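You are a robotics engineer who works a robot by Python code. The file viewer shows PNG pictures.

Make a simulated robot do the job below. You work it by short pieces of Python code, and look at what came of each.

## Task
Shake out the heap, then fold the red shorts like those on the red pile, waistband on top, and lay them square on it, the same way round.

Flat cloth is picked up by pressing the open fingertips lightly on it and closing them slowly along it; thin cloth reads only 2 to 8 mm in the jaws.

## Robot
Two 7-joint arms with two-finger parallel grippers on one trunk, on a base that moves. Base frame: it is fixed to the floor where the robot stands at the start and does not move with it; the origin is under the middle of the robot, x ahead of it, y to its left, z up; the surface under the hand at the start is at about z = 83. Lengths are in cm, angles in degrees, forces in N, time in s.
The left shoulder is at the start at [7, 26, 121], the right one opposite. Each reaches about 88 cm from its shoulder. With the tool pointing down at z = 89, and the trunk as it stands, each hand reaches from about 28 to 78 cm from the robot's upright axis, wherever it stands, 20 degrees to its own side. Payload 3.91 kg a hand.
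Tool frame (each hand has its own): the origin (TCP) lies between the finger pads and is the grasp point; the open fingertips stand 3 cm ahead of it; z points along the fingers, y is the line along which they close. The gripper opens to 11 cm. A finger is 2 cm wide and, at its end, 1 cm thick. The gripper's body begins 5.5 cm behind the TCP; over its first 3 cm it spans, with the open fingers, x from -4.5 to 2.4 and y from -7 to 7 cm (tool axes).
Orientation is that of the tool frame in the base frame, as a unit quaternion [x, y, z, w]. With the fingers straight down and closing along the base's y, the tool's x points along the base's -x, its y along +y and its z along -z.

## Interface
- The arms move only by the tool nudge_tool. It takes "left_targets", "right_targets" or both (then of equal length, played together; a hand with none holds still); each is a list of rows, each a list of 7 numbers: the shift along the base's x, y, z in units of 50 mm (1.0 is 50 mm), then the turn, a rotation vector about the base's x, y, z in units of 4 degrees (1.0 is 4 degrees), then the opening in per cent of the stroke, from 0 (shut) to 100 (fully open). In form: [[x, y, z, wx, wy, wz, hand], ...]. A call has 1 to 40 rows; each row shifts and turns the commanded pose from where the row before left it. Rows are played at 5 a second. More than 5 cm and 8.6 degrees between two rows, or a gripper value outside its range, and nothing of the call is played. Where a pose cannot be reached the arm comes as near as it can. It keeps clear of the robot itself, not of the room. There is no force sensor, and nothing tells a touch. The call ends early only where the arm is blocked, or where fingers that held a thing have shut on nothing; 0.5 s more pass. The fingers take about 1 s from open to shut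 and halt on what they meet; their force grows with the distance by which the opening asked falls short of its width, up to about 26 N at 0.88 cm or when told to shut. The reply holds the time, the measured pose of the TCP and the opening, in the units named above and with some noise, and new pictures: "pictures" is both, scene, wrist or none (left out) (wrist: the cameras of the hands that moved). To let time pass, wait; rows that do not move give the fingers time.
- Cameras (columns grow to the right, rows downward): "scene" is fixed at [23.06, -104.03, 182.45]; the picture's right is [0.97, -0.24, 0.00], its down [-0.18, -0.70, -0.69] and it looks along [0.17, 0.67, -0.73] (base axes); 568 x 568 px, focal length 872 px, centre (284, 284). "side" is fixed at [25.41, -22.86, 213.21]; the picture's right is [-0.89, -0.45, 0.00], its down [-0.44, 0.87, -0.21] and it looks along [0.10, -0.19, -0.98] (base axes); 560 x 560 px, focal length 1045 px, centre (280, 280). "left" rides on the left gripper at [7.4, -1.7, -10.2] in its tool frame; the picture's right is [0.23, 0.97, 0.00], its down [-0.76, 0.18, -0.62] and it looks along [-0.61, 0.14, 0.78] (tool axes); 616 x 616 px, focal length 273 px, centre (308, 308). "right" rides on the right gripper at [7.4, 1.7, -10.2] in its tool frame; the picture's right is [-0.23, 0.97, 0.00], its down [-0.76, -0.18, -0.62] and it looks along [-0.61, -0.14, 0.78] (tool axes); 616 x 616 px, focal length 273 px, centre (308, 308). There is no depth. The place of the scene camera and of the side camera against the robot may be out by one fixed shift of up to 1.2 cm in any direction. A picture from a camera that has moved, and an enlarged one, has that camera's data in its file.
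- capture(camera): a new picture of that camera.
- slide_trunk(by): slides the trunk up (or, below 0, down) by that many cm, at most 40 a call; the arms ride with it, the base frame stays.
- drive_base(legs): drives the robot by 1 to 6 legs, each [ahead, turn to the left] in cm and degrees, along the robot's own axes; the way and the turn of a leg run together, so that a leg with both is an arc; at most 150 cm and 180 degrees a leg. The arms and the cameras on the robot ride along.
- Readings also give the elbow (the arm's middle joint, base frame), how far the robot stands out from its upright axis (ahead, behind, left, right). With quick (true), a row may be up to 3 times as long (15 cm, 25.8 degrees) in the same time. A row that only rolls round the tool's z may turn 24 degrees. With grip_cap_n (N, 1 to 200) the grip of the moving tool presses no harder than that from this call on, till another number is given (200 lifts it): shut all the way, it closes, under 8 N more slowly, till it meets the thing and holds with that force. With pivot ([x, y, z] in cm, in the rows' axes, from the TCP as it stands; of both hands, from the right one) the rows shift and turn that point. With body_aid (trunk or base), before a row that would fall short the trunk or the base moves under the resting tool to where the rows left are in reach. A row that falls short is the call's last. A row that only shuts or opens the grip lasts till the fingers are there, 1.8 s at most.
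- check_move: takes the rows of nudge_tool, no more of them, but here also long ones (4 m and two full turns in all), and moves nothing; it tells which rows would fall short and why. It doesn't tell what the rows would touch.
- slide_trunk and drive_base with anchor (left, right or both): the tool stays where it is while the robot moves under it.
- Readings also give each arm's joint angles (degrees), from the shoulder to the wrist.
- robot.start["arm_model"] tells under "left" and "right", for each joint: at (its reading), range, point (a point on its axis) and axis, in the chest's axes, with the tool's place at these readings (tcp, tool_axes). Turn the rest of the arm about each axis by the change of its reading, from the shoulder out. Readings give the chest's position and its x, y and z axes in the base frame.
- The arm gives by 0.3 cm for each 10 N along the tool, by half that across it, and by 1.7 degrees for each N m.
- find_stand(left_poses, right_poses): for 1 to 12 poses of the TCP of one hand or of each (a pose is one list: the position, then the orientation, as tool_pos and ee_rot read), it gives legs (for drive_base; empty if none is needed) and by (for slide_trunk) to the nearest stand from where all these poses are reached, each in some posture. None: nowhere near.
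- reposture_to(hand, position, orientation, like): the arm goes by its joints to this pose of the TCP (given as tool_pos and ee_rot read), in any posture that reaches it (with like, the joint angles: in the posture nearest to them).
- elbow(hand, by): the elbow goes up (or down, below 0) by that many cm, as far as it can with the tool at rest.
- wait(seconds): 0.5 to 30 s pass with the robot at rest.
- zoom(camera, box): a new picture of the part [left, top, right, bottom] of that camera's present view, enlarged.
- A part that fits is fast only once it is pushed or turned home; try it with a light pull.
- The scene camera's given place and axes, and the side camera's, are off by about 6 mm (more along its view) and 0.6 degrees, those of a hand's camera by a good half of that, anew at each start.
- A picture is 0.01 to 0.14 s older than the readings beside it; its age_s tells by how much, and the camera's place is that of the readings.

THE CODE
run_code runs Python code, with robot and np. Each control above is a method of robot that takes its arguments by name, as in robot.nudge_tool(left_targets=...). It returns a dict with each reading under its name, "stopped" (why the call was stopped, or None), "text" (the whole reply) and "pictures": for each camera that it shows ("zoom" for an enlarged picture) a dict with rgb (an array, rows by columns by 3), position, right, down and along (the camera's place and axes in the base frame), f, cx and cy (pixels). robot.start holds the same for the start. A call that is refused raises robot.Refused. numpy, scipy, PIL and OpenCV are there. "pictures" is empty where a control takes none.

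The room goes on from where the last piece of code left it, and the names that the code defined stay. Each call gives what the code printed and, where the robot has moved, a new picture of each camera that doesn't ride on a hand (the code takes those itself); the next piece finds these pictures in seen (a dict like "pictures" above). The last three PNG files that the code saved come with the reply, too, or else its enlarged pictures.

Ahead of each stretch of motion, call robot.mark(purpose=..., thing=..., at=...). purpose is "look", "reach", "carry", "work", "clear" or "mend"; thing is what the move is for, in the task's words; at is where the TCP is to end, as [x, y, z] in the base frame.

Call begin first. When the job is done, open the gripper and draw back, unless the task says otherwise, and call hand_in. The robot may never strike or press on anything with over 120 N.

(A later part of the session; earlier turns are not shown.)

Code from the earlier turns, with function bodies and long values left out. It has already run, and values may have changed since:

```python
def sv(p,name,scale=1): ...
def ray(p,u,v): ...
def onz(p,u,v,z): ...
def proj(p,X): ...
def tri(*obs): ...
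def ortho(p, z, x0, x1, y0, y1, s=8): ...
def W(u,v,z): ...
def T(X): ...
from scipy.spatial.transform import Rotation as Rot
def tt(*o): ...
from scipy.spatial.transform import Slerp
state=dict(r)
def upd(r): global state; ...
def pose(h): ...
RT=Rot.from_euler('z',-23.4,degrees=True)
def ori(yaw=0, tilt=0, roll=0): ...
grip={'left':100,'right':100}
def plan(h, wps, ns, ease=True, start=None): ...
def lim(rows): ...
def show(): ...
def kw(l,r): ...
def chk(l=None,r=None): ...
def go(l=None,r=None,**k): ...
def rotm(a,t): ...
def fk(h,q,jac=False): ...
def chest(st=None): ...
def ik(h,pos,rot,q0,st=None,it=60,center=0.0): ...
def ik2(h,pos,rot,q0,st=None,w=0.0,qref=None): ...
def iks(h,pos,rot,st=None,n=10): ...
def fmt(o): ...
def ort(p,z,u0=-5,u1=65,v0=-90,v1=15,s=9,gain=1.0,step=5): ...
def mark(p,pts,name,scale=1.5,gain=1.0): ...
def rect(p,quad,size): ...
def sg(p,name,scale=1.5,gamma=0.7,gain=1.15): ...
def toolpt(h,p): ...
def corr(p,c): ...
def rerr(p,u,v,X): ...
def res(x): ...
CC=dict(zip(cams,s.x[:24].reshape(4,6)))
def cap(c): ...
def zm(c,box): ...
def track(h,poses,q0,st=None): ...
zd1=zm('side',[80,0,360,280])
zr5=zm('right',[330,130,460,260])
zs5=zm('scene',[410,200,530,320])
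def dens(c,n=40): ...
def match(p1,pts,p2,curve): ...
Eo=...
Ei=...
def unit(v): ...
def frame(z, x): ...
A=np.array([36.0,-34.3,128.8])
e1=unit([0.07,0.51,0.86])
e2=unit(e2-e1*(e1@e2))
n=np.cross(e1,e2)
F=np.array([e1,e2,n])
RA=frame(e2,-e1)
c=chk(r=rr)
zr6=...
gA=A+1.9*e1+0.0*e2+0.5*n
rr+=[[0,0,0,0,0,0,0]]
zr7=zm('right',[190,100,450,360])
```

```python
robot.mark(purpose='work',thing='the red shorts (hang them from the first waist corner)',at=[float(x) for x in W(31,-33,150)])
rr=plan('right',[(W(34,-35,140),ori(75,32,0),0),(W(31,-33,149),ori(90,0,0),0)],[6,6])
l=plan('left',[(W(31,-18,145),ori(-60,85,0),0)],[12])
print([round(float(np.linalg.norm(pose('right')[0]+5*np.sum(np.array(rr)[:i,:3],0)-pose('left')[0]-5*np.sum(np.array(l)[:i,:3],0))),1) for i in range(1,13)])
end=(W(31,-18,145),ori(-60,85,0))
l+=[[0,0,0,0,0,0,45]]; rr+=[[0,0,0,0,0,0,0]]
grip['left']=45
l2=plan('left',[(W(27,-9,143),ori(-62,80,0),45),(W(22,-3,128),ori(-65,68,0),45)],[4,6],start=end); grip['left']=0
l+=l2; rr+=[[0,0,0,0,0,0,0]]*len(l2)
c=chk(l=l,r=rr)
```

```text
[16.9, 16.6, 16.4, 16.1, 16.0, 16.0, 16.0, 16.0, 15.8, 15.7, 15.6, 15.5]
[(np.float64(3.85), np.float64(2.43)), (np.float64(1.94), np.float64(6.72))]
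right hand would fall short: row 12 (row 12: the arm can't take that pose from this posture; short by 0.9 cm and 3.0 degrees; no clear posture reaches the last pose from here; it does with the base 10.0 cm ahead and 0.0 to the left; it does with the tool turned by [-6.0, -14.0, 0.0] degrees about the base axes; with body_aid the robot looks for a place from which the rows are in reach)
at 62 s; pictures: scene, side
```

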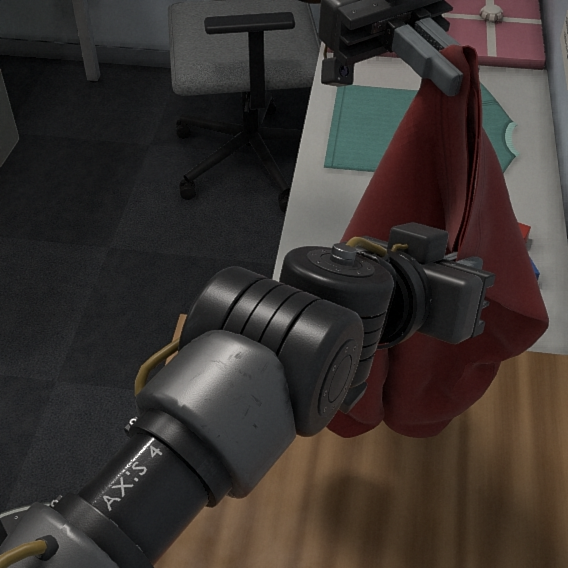

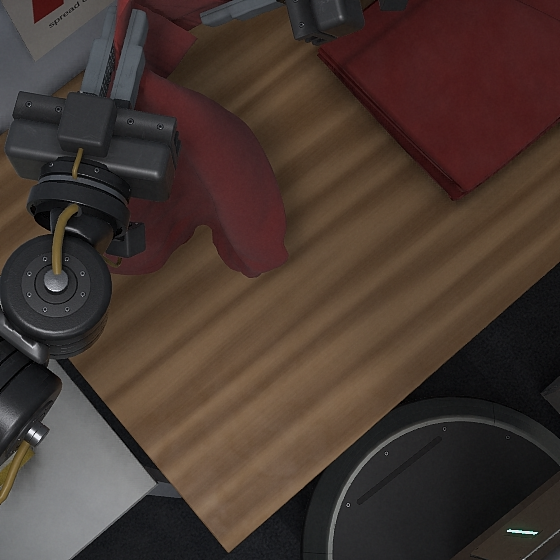

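```python
rr=plan('right',[(W(33,-35.5,140),ori(60,36,15),0),(W(29,-35,148),ori(0,12,90),0)],[6,6])
end=(W(30,-19.5,145),ori(-60,85,0))
l=plan('left',[(end[0],end[1],0)],[12])
print([round(float(np.linalg.norm(pose('right')[0]+5*np.sum(np.array(rr)[:i,:3],0)-pose('left')[0]-5*np.sum(np.array(l)[:i,:3],0))),1) for i in range(1,13)])
l+=[[0,0,0,0,0,0,45]]; rr+=[[0,0,0,0,0,0,0]]
grip['left']=45
l2=plan('left',[(W(27,-10,143),ori(-62,80,0),45),(W(24,-2,130),ori(-65,68,0),45)],[4,6],start=end); grip['left']=0
l+=l2; rr+=[[0,0,0,0,0,0,0]]*len(l2)
c=chk(l=l,r=rr)
if 'every row' in c['text']:
    go(l=l,r=rr); upd(robot.wait(seconds=1.0))
    pL6=cap('left'); sg(pL6,'l.png',1.5); pR6=cap('right'); sg(pR6,'r.png',1.3)
    zs1=zm('scene',[130,20,568,458]); sg(zs1,'a.png',1.6)
```

```text
[16.9, 16.5, 16.1, 15.9, 15.7, 15.7, 15.8, 15.8, 15.8, 15.8, 15.8, 15.8]
[(np.float64(3.42), np.float64(2.43)), (np.float64(2.03), np.float64(6.92))]
every row is in reach
left uvz [ 24.06  -1.99 129.96] zax [ 0.39 -0.84 -0.37] yax [0.91 0.42 0.  ] w 4.93 q [91.8, 81.1, -91.6, 125.3, -22.8, 17.1, 83.3] elbow [ -6.59  33.87 140.1 ]
right uvz [ 28.95 -34.95 148.09] zax [ 0.21 -0.01 -0.98] yax [-0.98 -0.   -0.21] w 0.32 q [145.0, -2.7, -120.8, 74.2, -71.5, 49.9, 70.7] elbow [  3.84 -51.18 169.8 ]
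base [-24.86 -28.07] -2.4 chest z 139.87 t 67.9 stopped None
at 70 s; pictures: scene, side, l.png, r.png, a.png
```

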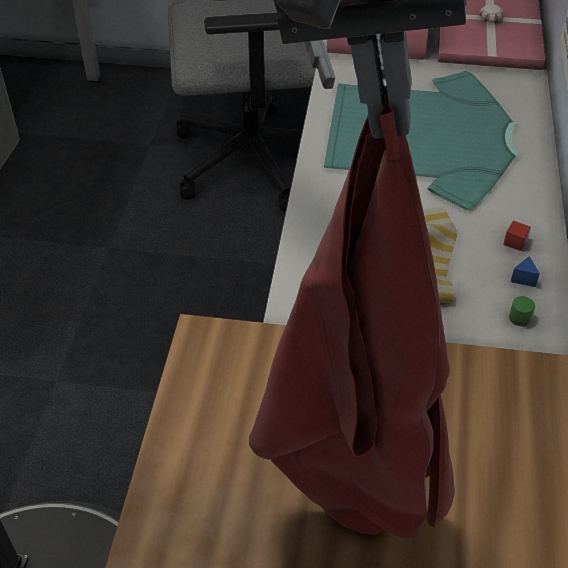

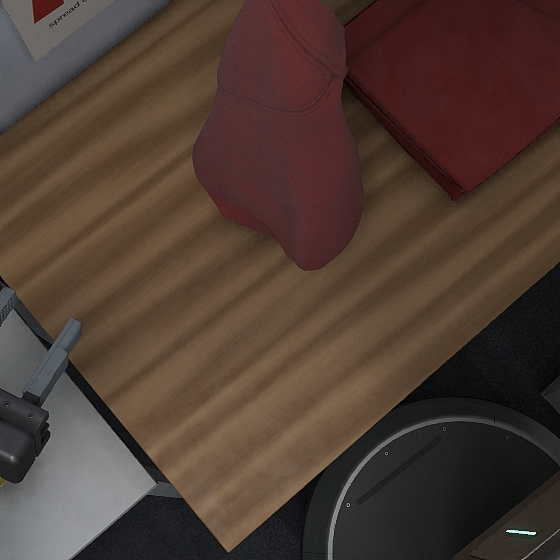

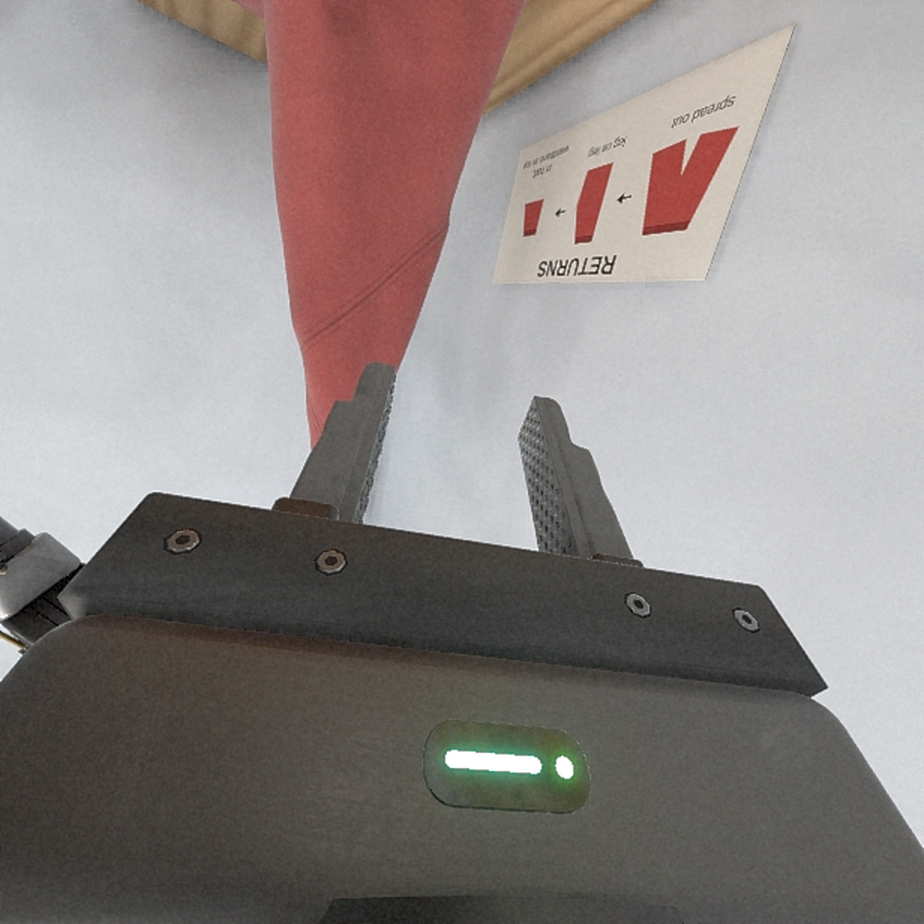

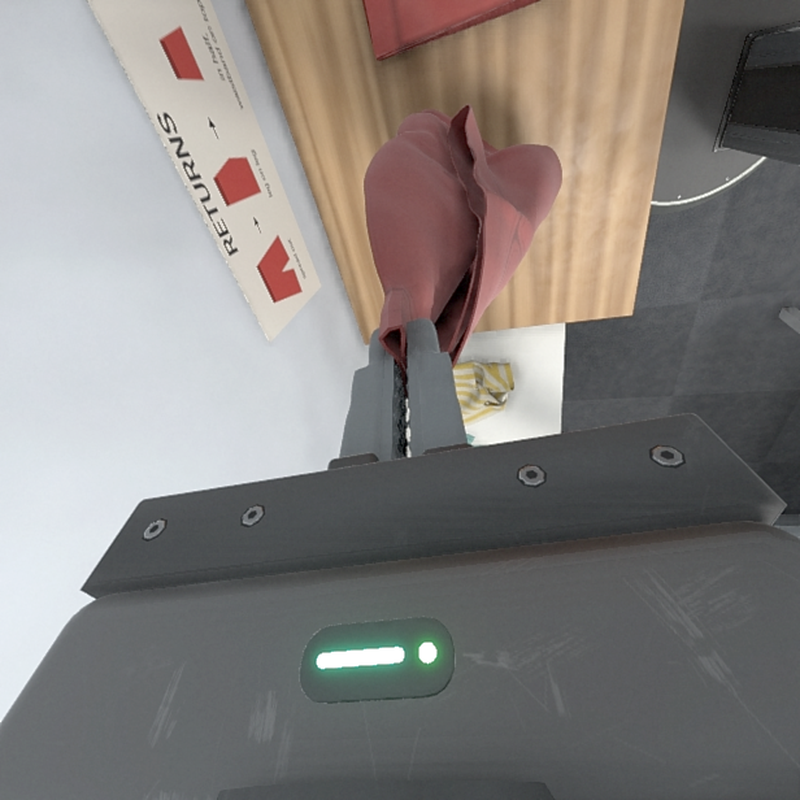

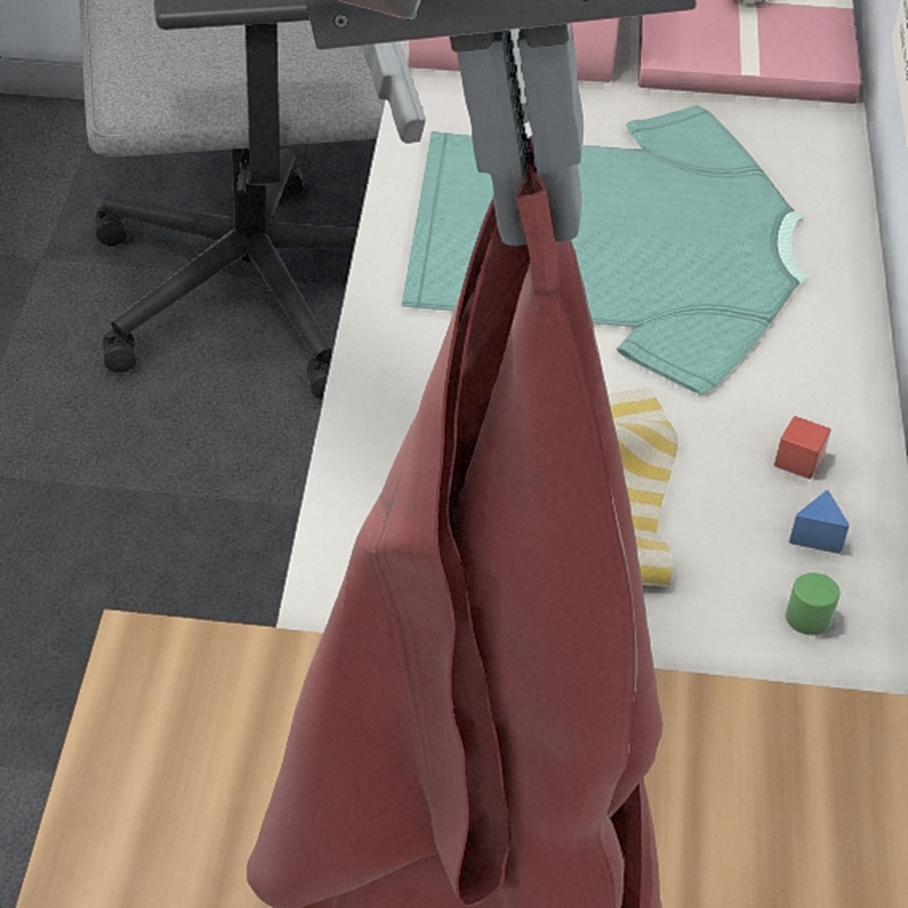

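```python
zs8=zm('scene',[290,330,430,470]); sg(zs8,'a.png',1.6,0.6)
zr8=zm('right',[310,60,440,190]); sg(zr8,'b.png',1.5,0.8,1.0)
zd8=zm('side',[240,0,400,160]); sg(zd8,'c.png',1.5,0.6)
```

```text
at 74 s; pictures: a.png, b.png, c.png
```

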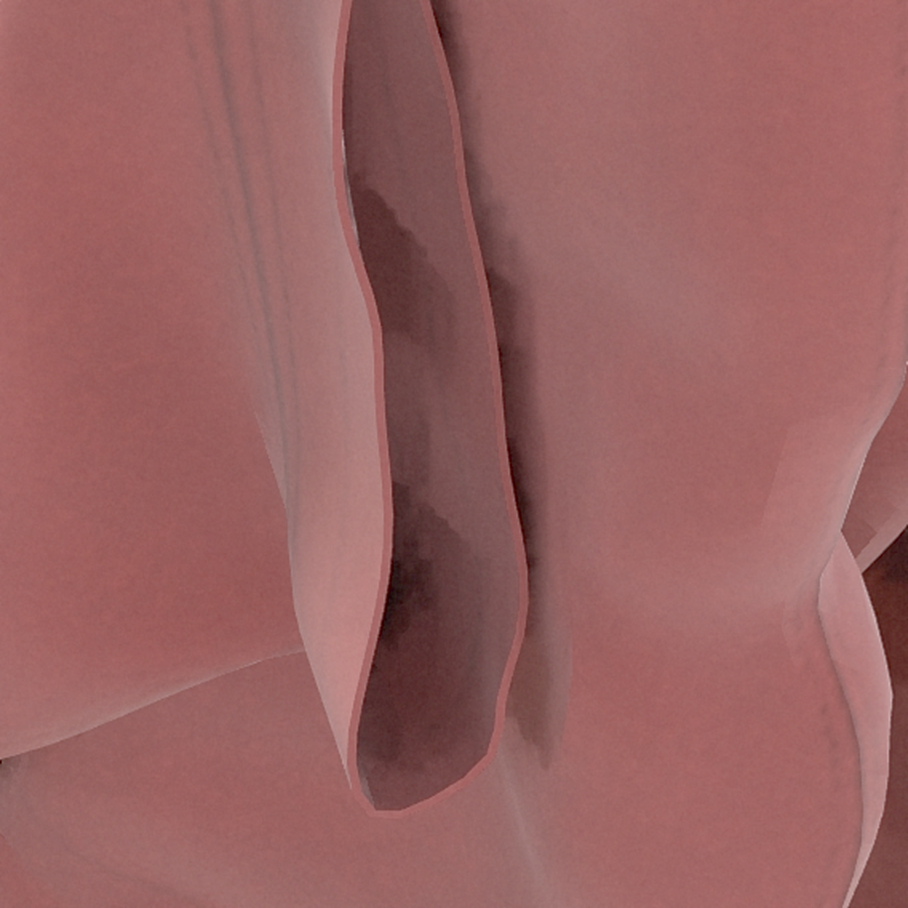

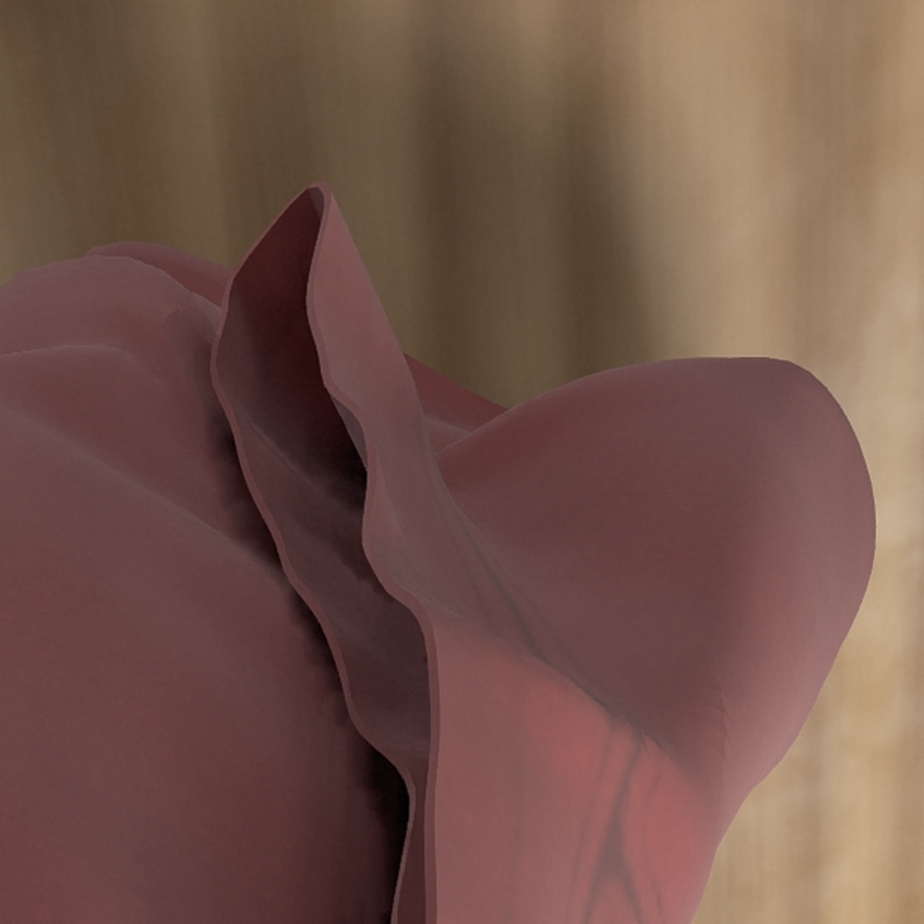

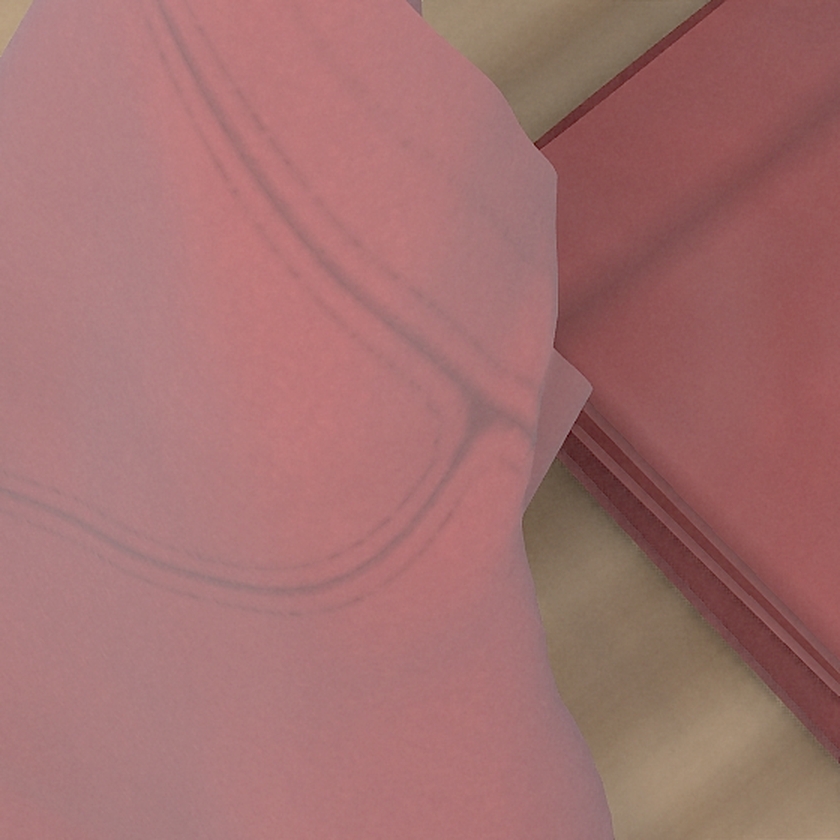

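```python
print('corner',tt((zs8,378/1.6,812/1.6),(zr8,318/1.5,184/1.5),(zd8,591/1.5,388/1.5)))
print('near rim'); En=match(zs8,np.array([(352,750),(372,650),(387,540),(378,340),(340,180)])/1.6,zr8,np.array([(325,190),(322,225),(310,290),(325,375),(355,420),(372,470),(365,540),(385,585),(420,610),(435,680)])/1.5)
print('far rim'); Ef=match(zs8,np.array([(440,795),(492,755),(523,600),(497,380),(460,150)])/1.6,zr8,np.array([(312,187),(275,220),(232,278),(215,365),(232,430),(270,530),(325,630),(355,720),(410,790)])/1.5)
print('band end',tt((zs8,303/1.6,648/1.6),(zr8,437/1.5,460/1.5)),tt((zs8,303/1.6,648/1.6),(zr8,412/1.5,375/1.5)))
```

```text
corner (array([ 28.87, -41.72, 114.53]), [0.08, 0.19, 0.14])
near rim
(220, 469) [ 28.58 -41.46 115.47] [0.1, 0.1] [217. 127.]
(232, 406) [ 28.62 -41.08 117.33] [0.0, 0.0] [215. 148.]
(242, 338) [ 28.61 -38.41 116.1 ] [0.0, 0.0] [231. 272.]
(236, 212) [ 28.15 -35.73 117.09] [0.0, 0.0] [257. 390.]
(212, 112) [ 27.71 -41.55 127.87] [0.0, 0.0] [216. 135.]
far rim
(275, 497) [ 29.74 -41.16 114.15] [0.0, 0.0] [181. 150.]
(308, 472) [ 30.57 -29.17  96.92] [0.0, 0.0] [241. 486.]
(327, 375) [ 30.63 -36.23 111.93] [0.0, 0.0] [182. 357.]
(311, 238) [ 29.87 -37.01 118.22] [0.0, 0.0] [183. 358.]
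(288, 94) [ 29.04 -37.08 123.2 ] [0.0, 0.0] [197. 385.]
band end (array([ 27.44, -36.66, 110.58]), [0.04, 0.04]) (array([ 27.59, -38.39, 113.17]), [0.03, 0.03])
at 74 s; pictures: none, as the robot has not moved
```

```python
B0=np.array([28.87,-41.72,114.53]); pr0=T(pose('right')[0]); off=B0-pr0; print(off)
qr=np.array(state['right_joint angles']); ql=np.array(state['left_joint angles'])
for (u_,v_,z_) in ((30,-38,147),(33,-40,146),(27,-40,147),(34,-30,146)):
  for th in (90,105,120):
    for tl in (12,):
        R_=ori(0,tl,90-th); q=qr.copy()
        for s_ in np.linspace(0.2,1,5):
            q,e,el=ik2('right',W(*(pr0+(np.array([u_,v_,z_])-pr0)*s_)),ori(0,12+(tl-12)*s_,90-th*s_),q,w=0.3,qref=q)
        Bp=np.array([u_,v_,z_])+Rot.from_euler('z',-th,degrees=True).apply(off)
        out=[]
        for dy in (0,-20):
            Rl=ori(111-th+dy,65,0); q2=ql.copy(); pl0,Rl0=pose('left'); sl=Slerp([0,1],Rot.concatenate([Rl0,Rl]))
            pre=W(*Bp)-7*Rl.as_matrix()[:,2]
            for s_ in np.linspace(0.2,1,5): q2,e2_,el2=ik2('left',pl0+(pre-pl0)*s_,sl(s_),q2,w=0.3,qref=q2)
            out.append((round(e2_,1),np.round(q2).astype(int).tolist()))
        print((u_,v_,z_),th,'R',round(e,1),np.round(q).astype(int).tolist(),'B',np.round(Bp),out)
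```

```text
[ -0.07  -6.77 -33.56]
(30, -38, 147) 90 R 0.0 [141, 2, -116, 75, -78, 44, 156] B [ 23. -38. 113.] [(np.float64(8.8), [60, -7, -95, 104, 0, -112, 106]), (np.float64(4.2), [64, -1, -99, 118, -1, -112, 101])]
(30, -38, 147) 105 R 0.1 [140, 2, -114, 73, -81, 42, 169] B [ 23. -36. 113.] [(np.float64(5.4), [63, 0, -99, 118, -1, -112, 103]), (np.float64(0.2), [68, 4, -104, 128, 0, -112, 100])]
(30, -38, 147) 120 R 2.8 [141, -7, -129, 60, -81, 58, 169] B [ 24. -35. 113.] [(np.float64(1.3), [68, 6, -103, 127, 0, -112, 100]), (np.float64(0.0), [70, 17, -102, 134, -13, -93, 103])]
(33, -40, 146) 90 R 0.0 [139, 2, -121, 70, -76, 44, 151] B [ 26. -40. 112.] [(np.float64(6.6), [60, -12, -94, 93, 0, -112, 105]), (np.float64(2.3), [64, -5, -99, 109, 0, -112, 100])]
(33, -40, 146) 105 R 0.0 [138, 2, -120, 69, -77, 44, 165] B [ 26. -38. 112.] [(np.float64(3.5), [63, -3, -98, 109, 0, -112, 102]), (np.float64(0.0), [69, 3, -104, 121, 2, -106, 97])]
(33, -40, 146) 120 R 1.7 [138, -3, -126, 59, -81, 52, 169] B [ 27. -37. 112.] [(np.float64(0.0), [68, 3, -104, 120, 4, -110, 98]), (np.float64(0.0), [71, 16, -101, 127, -16, -87, 105])]
(27, -40, 147) 90 R 0.0 [142, 8, -112, 85, -79, 41, 161] B [ 20. -40. 113.] [(np.float64(10.0), [59, -11, -96, 103, 0, -112, 107]), (np.float64(5.5), [63, -5, -101, 117, 0, -112, 103])]
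(27, -40, 147) 105 R 1.3 [142, 6, -114, 80, -81, 44, 169] B [ 20. -38. 113.] [(np.float64(6.7), [63, -3, -100, 117, 0, -112, 104]), (np.float64(1.6), [68, 1, -105, 128, 0, -112, 101])]
(27, -40, 147) 120 R 4.1 [144, -3, -128, 68, -81, 59, 169] B [ 21. -37. 113.] [(np.float64(2.7), [67, 3, -104, 127, 0, -112, 102]), (np.float64(0.0), [54, 13, -86, 135, -30, -99, 100])]
(34, -30, 146) 90 R 0.0 [138, -16, -129, 52, -72, 57, 152] B [ 27. -30. 112.] [(np.float64(7.1), [62, 6, -95, 114, 0, -112, 106]), (np.float64(2.2), [66, 10, -101, 125, 0, -112, 103])]
(34, -30, 146) 105 R 0.0 [138, -16, -129, 52, -74, 57, 166] B [ 27. -28. 112.] [(np.float64(3.3), [66, 12, -100, 124, 0, -112, 104]), (np.float64(0.0), [69, 19, -102, 133, -9, -103, 106])]
(34, -30, 146) 120 R 0.9 [135, -20, -134, 41, -81, 62, 169] B [ 28. -27. 112.] [(np.float64(0.0), [67, 19, -101, 132, -8, -107, 105]), (np.float64(0.0), [11, 13, -37, 136, 3, -73, 16])]
at 74 s; pictures: none, as the robot has not moved
```

```python
Sx=corr(seen['scene'],CC['scene'])
for z in (83,86,90): print(z,T(onz(Sx,365,533,z)),T(onz(Sx,412,537,z)),T(onz(Sx,435,524,z)))
sg(zm('scene',[240,400,408+60,568]),'a.png',1.5)
rr=plan('right',[(W(33,-36,147),ori(0,14,-15),0)],[16]); c=chk(r=rr)
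```

```text
83 [ 31.73 -32.47  83.  ] [ 37.44 -32.11  83.  ] [ 40.15 -29.94  83.  ]
86 [ 31.67 -34.05  86.  ] [ 37.21 -33.7   86.  ] [ 39.83 -31.6   86.  ]
90 [ 31.59 -36.15  90.  ] [ 36.89 -35.82  90.  ] [ 39.41 -33.81  90.  ]
[(np.float64(0.3), np.float64(7.25))]
every row is in reach
at 74 s; pictures: scene, side, a.png
```

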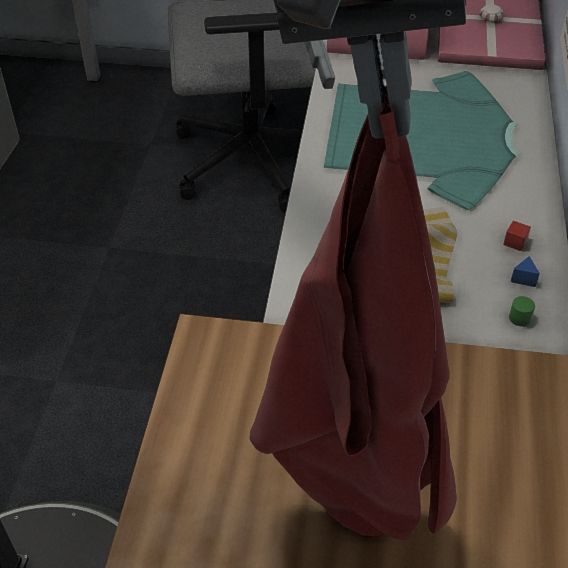

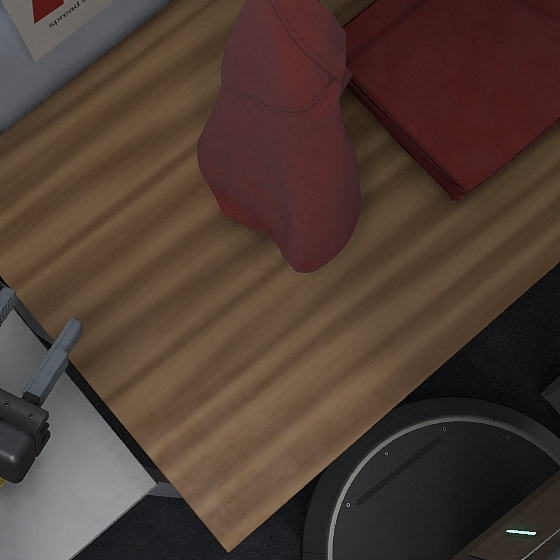

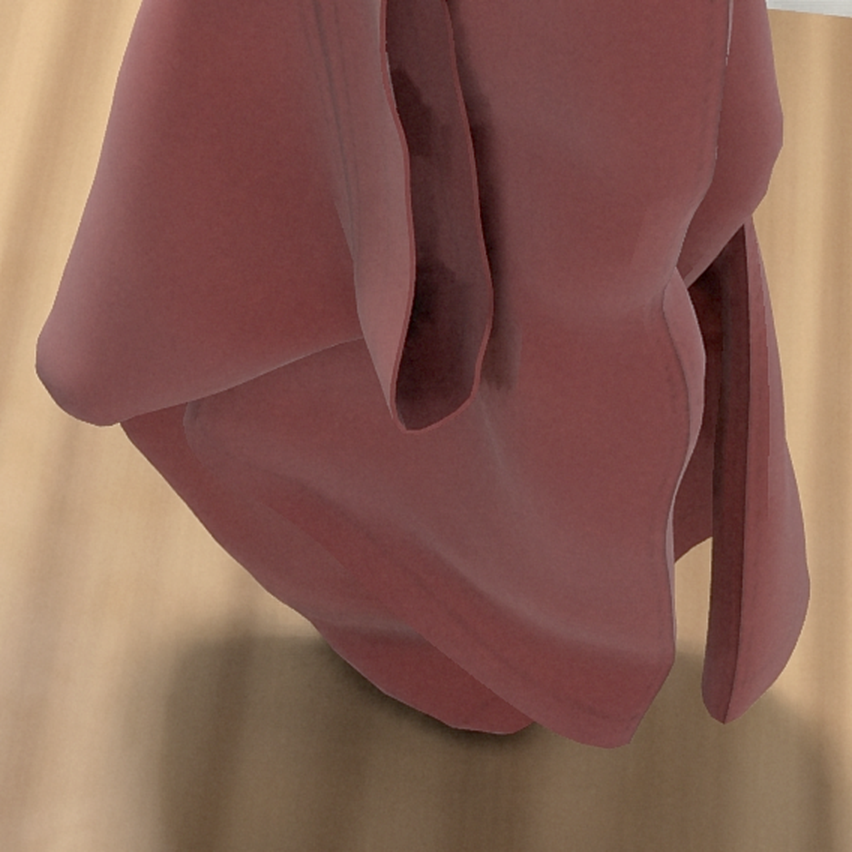

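```python
rr=plan('right',[(W(33,-36,147.5),ori(0,14,-15),0)],[16])
l=plan('left',[(W(23,-13,123),ori(-48,60,0),45),(W(17.5,-28,118),ori(-22,60,0),45)],[8,8])
c=chk(l=l,r=rr)
if 'every row' in c['text']:
    robot.mark(purpose='reach',thing='the red shorts (second waist corner)',at=[float(x) for x in W(26.5,-34,115)])
    go(l=l,r=rr); upd(robot.wait(seconds=1.0))
    pL7=cap('left'); sg(pL7,'l.png',1.5); pR7=cap('right'); sg(pR7,'r.png',1.3)
    zs1=zm('scene',[200,200,520,520]); sg(zs1,'a.png',1.6)
```

```text
[(np.float64(2.51), np.float64(3.59)), (np.float64(0.29), np.float64(7.25))]
left hand would fall short: row 11, 12, 14, 15, 16 (row 11: joint 4 at its end (1 is at the shoulder); short by 0.8 cm and 1.0 degrees; another posture of the arm reaches the last pose; with body_aid the robot looks for a place from which the rows are in reach)
at 74 s; pictures: scene, side
```

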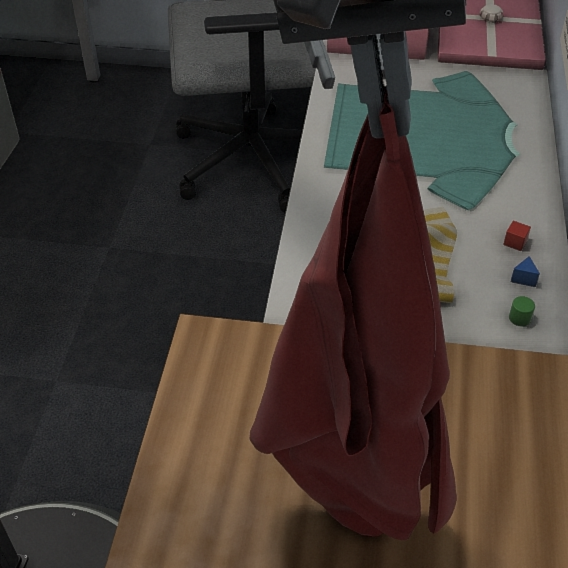

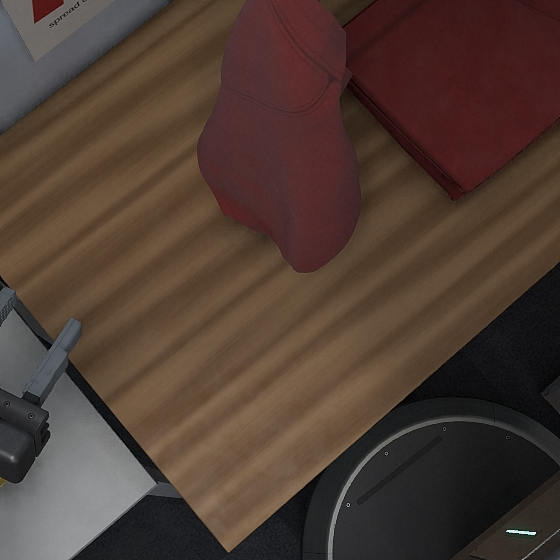

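```python
for ur,tl in ((36,18),(35,16)):
  rr=plan('right',[(W(ur,-36,147),ori(0,tl,-15),0)],[16])
  l=plan('left',[(W(24,-13,122),ori(-50,56,0),45),(W(20,-28,118),ori(-27,52,0),45)],[8,8])
  l3=plan('left',[(W(ur-5.5,-34,114.5),ori(-12,55,0),45)],[5],start=(W(20,-28,118),ori(-27,52,0)))
  c=chk(l=l+l3,r=rr+[[0]*7]*5)
```

```text
[(np.float64(2.52), np.float64(3.22)), (np.float64(0.5), np.float64(7.25))]
left hand would fall short: row 14, 15, 16, 17, 18, 19, 20 (row 14: joint 7 at its end (1 is at the shoulder); short by 1.8 cm and 2.0 degrees; another posture of the arm reaches the last pose; with body_aid the robot looks for a place from which the rows are in reach)
[(np.float64(2.39), np.float64(3.22)), (np.float64(0.43), np.float64(7.25))]
left hand would fall short: row 14, 15, 16, 17, 18, 19 (row 14: joint 7 at its end (1 is at the shoulder); short by 1.8 cm and 2.0 degrees; another posture of the arm reaches the last pose; with body_aid the robot looks for a place from which the rows are in reach)
at 74 s; pictures: scene, side
```

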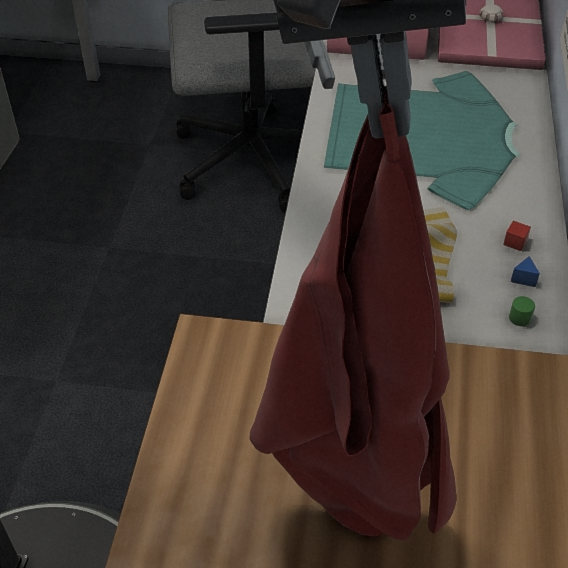

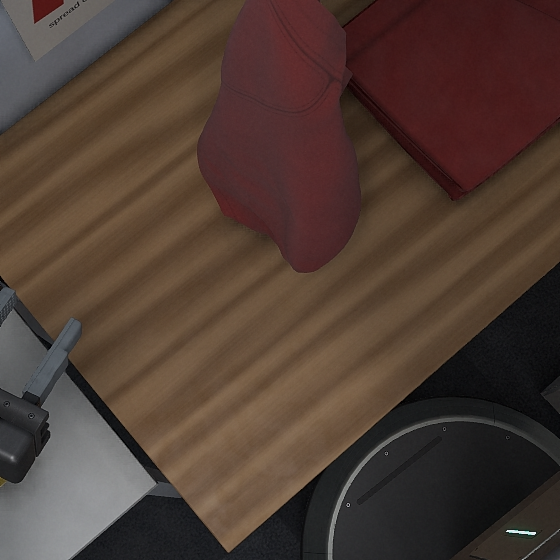

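```python
for sgn in (1,-1):
  ur,tl=35,16
  rr=plan('right',[(W(ur,-36,147),ori(0,tl,-15),0)],[24])
  l=plan('left',[(W(24,-11,124),ori(-52,60,sgn*90),45),(W(19,-27,119),ori(-25,55,sgn*179),45)],[12,12],ease=False)
  l3=plan('left',[(W(ur-5.5,-34,114.5),ori(0,58,180),45)],[5],start=(W(19,-27,119),ori(-25,55,sgn*179)))
  c=chk(l=l+l3,r=rr+[[0]*7]*5)
```

```text
[(np.float64(2.68), np.float64(8.8)), (np.float64(0.28), np.float64(4.67))]
left hand would fall short: row 11, 12, 13, 14, 15, 16, 17, 18, 19, 20, 21, 22, 23, 24, 25, 26, 27, 28, 29 (row 11: joint 7 at its end (1 is at the shoulder); short by 0.5 cm and 3.0 degrees; another posture of the arm reaches the last pose; with body_aid the robot looks for a place from which the rows are in reach)
[(np.float64(2.68), np.float64(7.1)), (np.float64(0.28), np.float64(4.67))]
left hand would fall short: row 24 (row 24: the arm would meet the robot's body; short by 1.8 cm and 6.0 degrees; another posture of the arm reaches the last pose; with body_aid the robot looks for a place from which the rows are in reach)
at 74 s; pictures: scene, side
```

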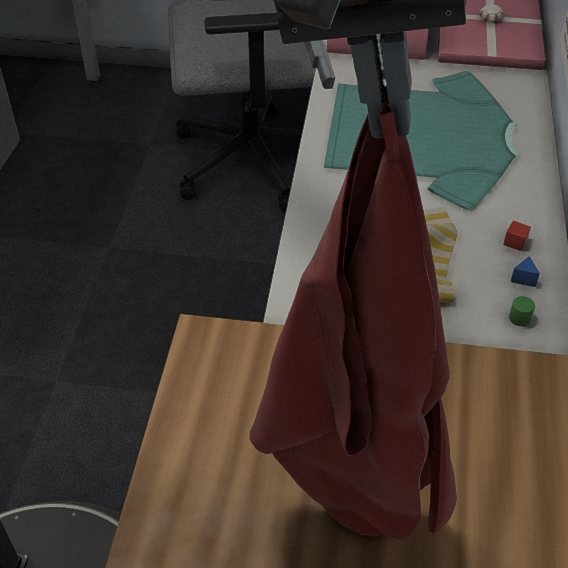

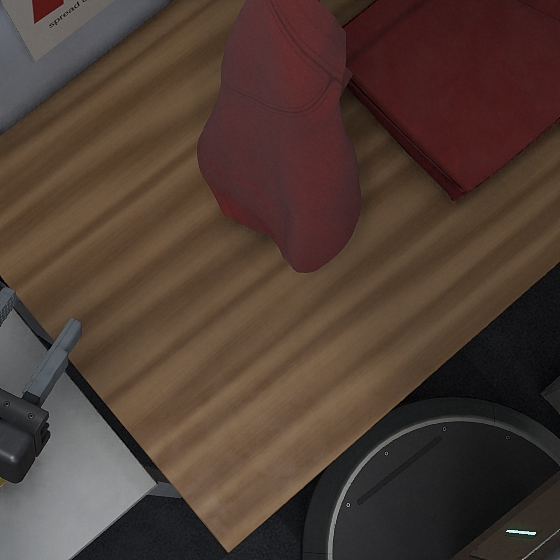

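```python
rr=plan('right',[(W(34,-36,147),ori(0,15,10),0),(W(40,-36,142),ori(0,20,-15),0)],[16,8])
pe=(W(24,-26,114),ori(-25,55,-179))
l=plan('left',[(W(25,-11,122),ori(-52,60,-90),45),(pe[0],pe[1],45)],[12,12],ease=False)
for yaw in (0,-10):
    l3=plan('left',[(W(28,-33,112.5),ori(yaw,58,180),45),(W(34,-34,109.5),ori(yaw,58,180),45)],[4,3],start=pe)
    c=chk(l=l+l3,r=rr+[[0]*7]*7)
```

```text
[(np.float64(2.62), np.float64(7.84)), (np.float64(1.27), np.float64(5.34))]
left hand would fall short: row 28 (row 28: joint 2, 5 at its end (1 is at the shoulder); short by 0.8 cm and 3.0 degrees; another posture of the arm reaches the last pose; with body_aid the robot looks for a place from which the rows are in reach)
[(np.float64(2.62), np.float64(7.1)), (np.float64(1.27), np.float64(5.34))]
every row is in reach
at 74 s; pictures: scene, side
```

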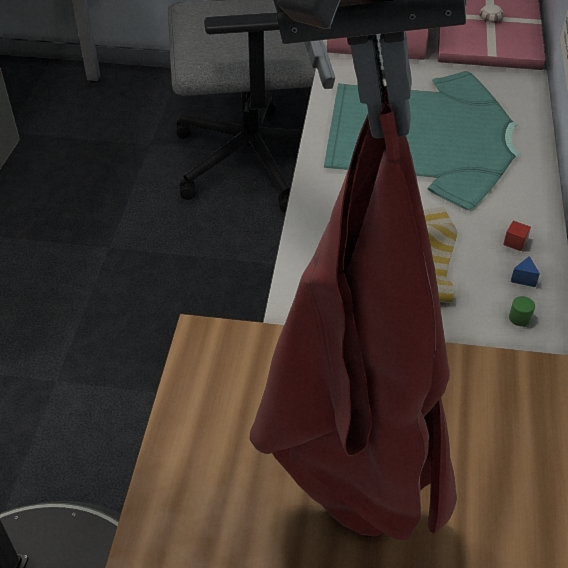

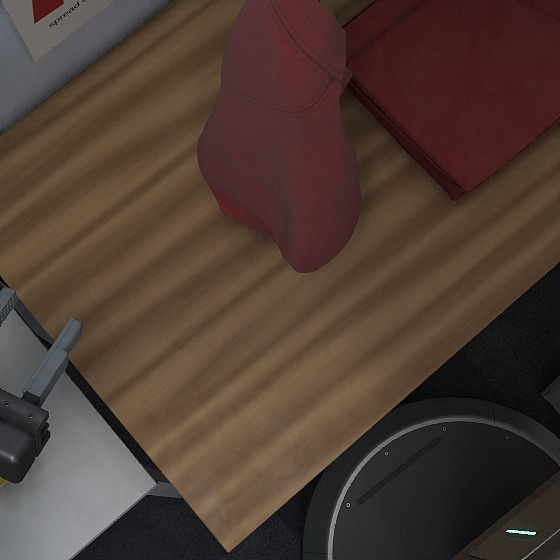

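```python
rr=plan('right',[(W(34,-35,147),ori(0,15,5),0),(W(40,-33,142.5),ori(0,20,-15),0)],[16,8])
pe=(W(23,-23,114),ori(-28,55,-179))
l=plan('left',[(W(24,-9,122),ori(-52,60,-90),45),(pe[0],pe[1],45)],[12,12],ease=False)
c=chk(l=l,r=rr)
if 'every row' in c['text']:
    robot.mark(purpose='reach',thing='the red shorts (second waist corner)',at=[float(x) for x in W(34,-31,110)])
    go(l=l,r=rr); upd(robot.wait(seconds=0.5))
    pL7=cap('left'); sg(pL7,'l.png',1.5); pR7=cap('right'); sg(pR7,'r.png',1.3)
    zs1=zm('scene',[248,200,568,520]); sg(zs1,'a.png',1.6)
```

```text
[(np.float64(1.59), np.float64(7.1)), (np.float64(1.26), np.float64(5.67))]
every row is in reach
left uvz [ 23.04 -23.12 114.07] zax [ 0.72 -0.39 -0.57] yax [-0.46 -0.89  0.01] w 4.93 q [98.9, 11.8, -122.6, 134.7, -63.4, -69.3, 3.3] elbow [ 20.48   1.02 144.1 ]
right uvz [ 40.01 -33.21 142.48] zax [ 0.34 -0.   -0.94] yax [0.24 0.97 0.08] w 0.32 q [129.5, -10.5, -121.5, 50.5, -73.9, 37.1, 163.5] elbow [ 10.47 -46.35 162.1 ]
base [-24.86 -28.07] -2.4 chest z 139.93 t 80.1 stopped None
at 82 s; pictures: scene, side, l.png, r.png, a.png
```

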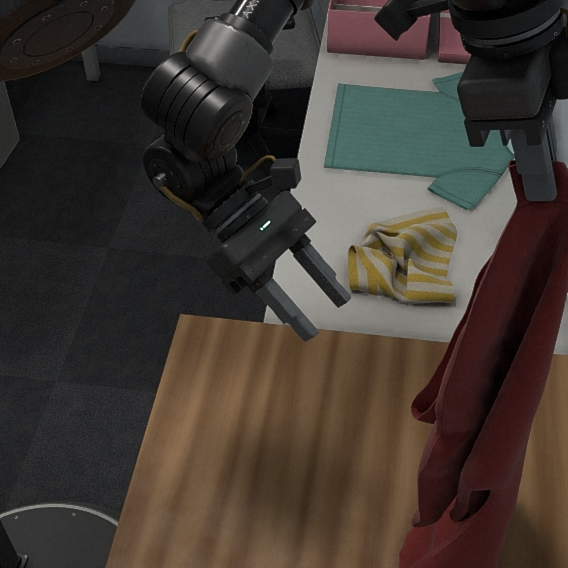

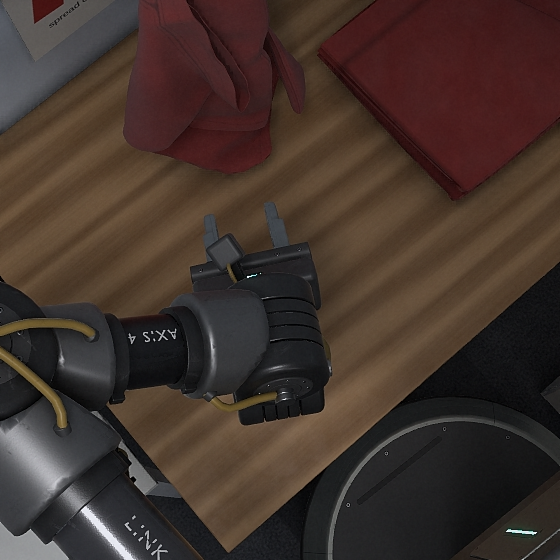

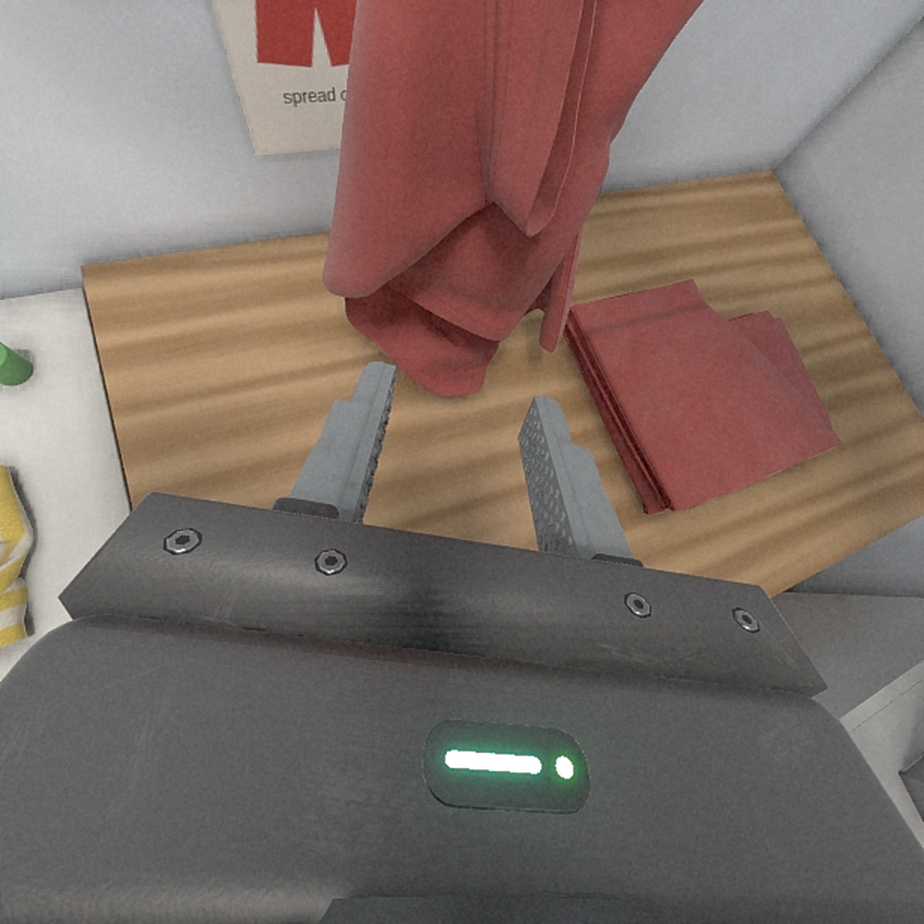

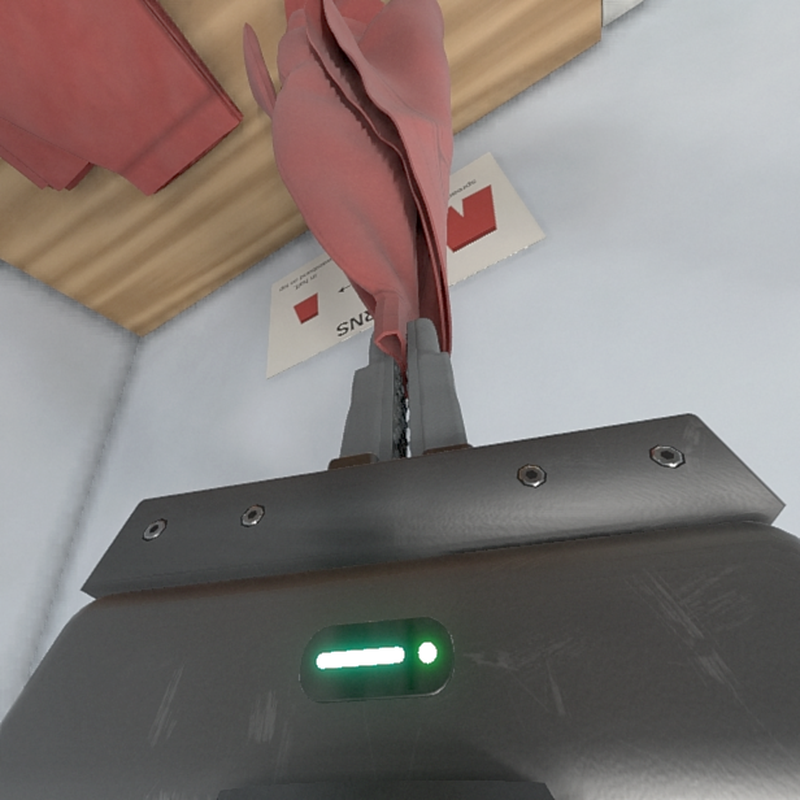

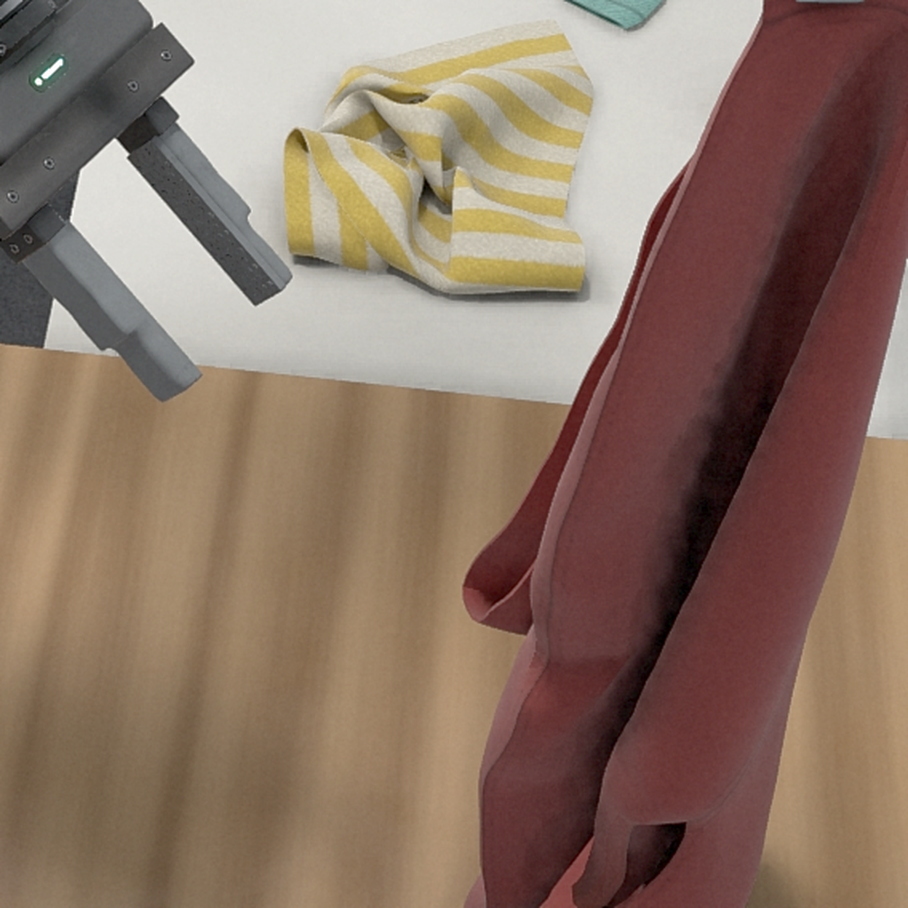

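```python
zl9=zm('left',[280,30,430,180]); sg(zl9,'a.png',1.5,0.8,1.0)
zs9=zm('scene',[380,330,480,430]); sg(zs9,'b.png',1.5,0.6)
zd9=zm('side',[170,0,300,130]); sg(zd9,'c.png',1.5,0.6)
```

```text
at 85 s; pictures: a.png, b.png, c.png
```

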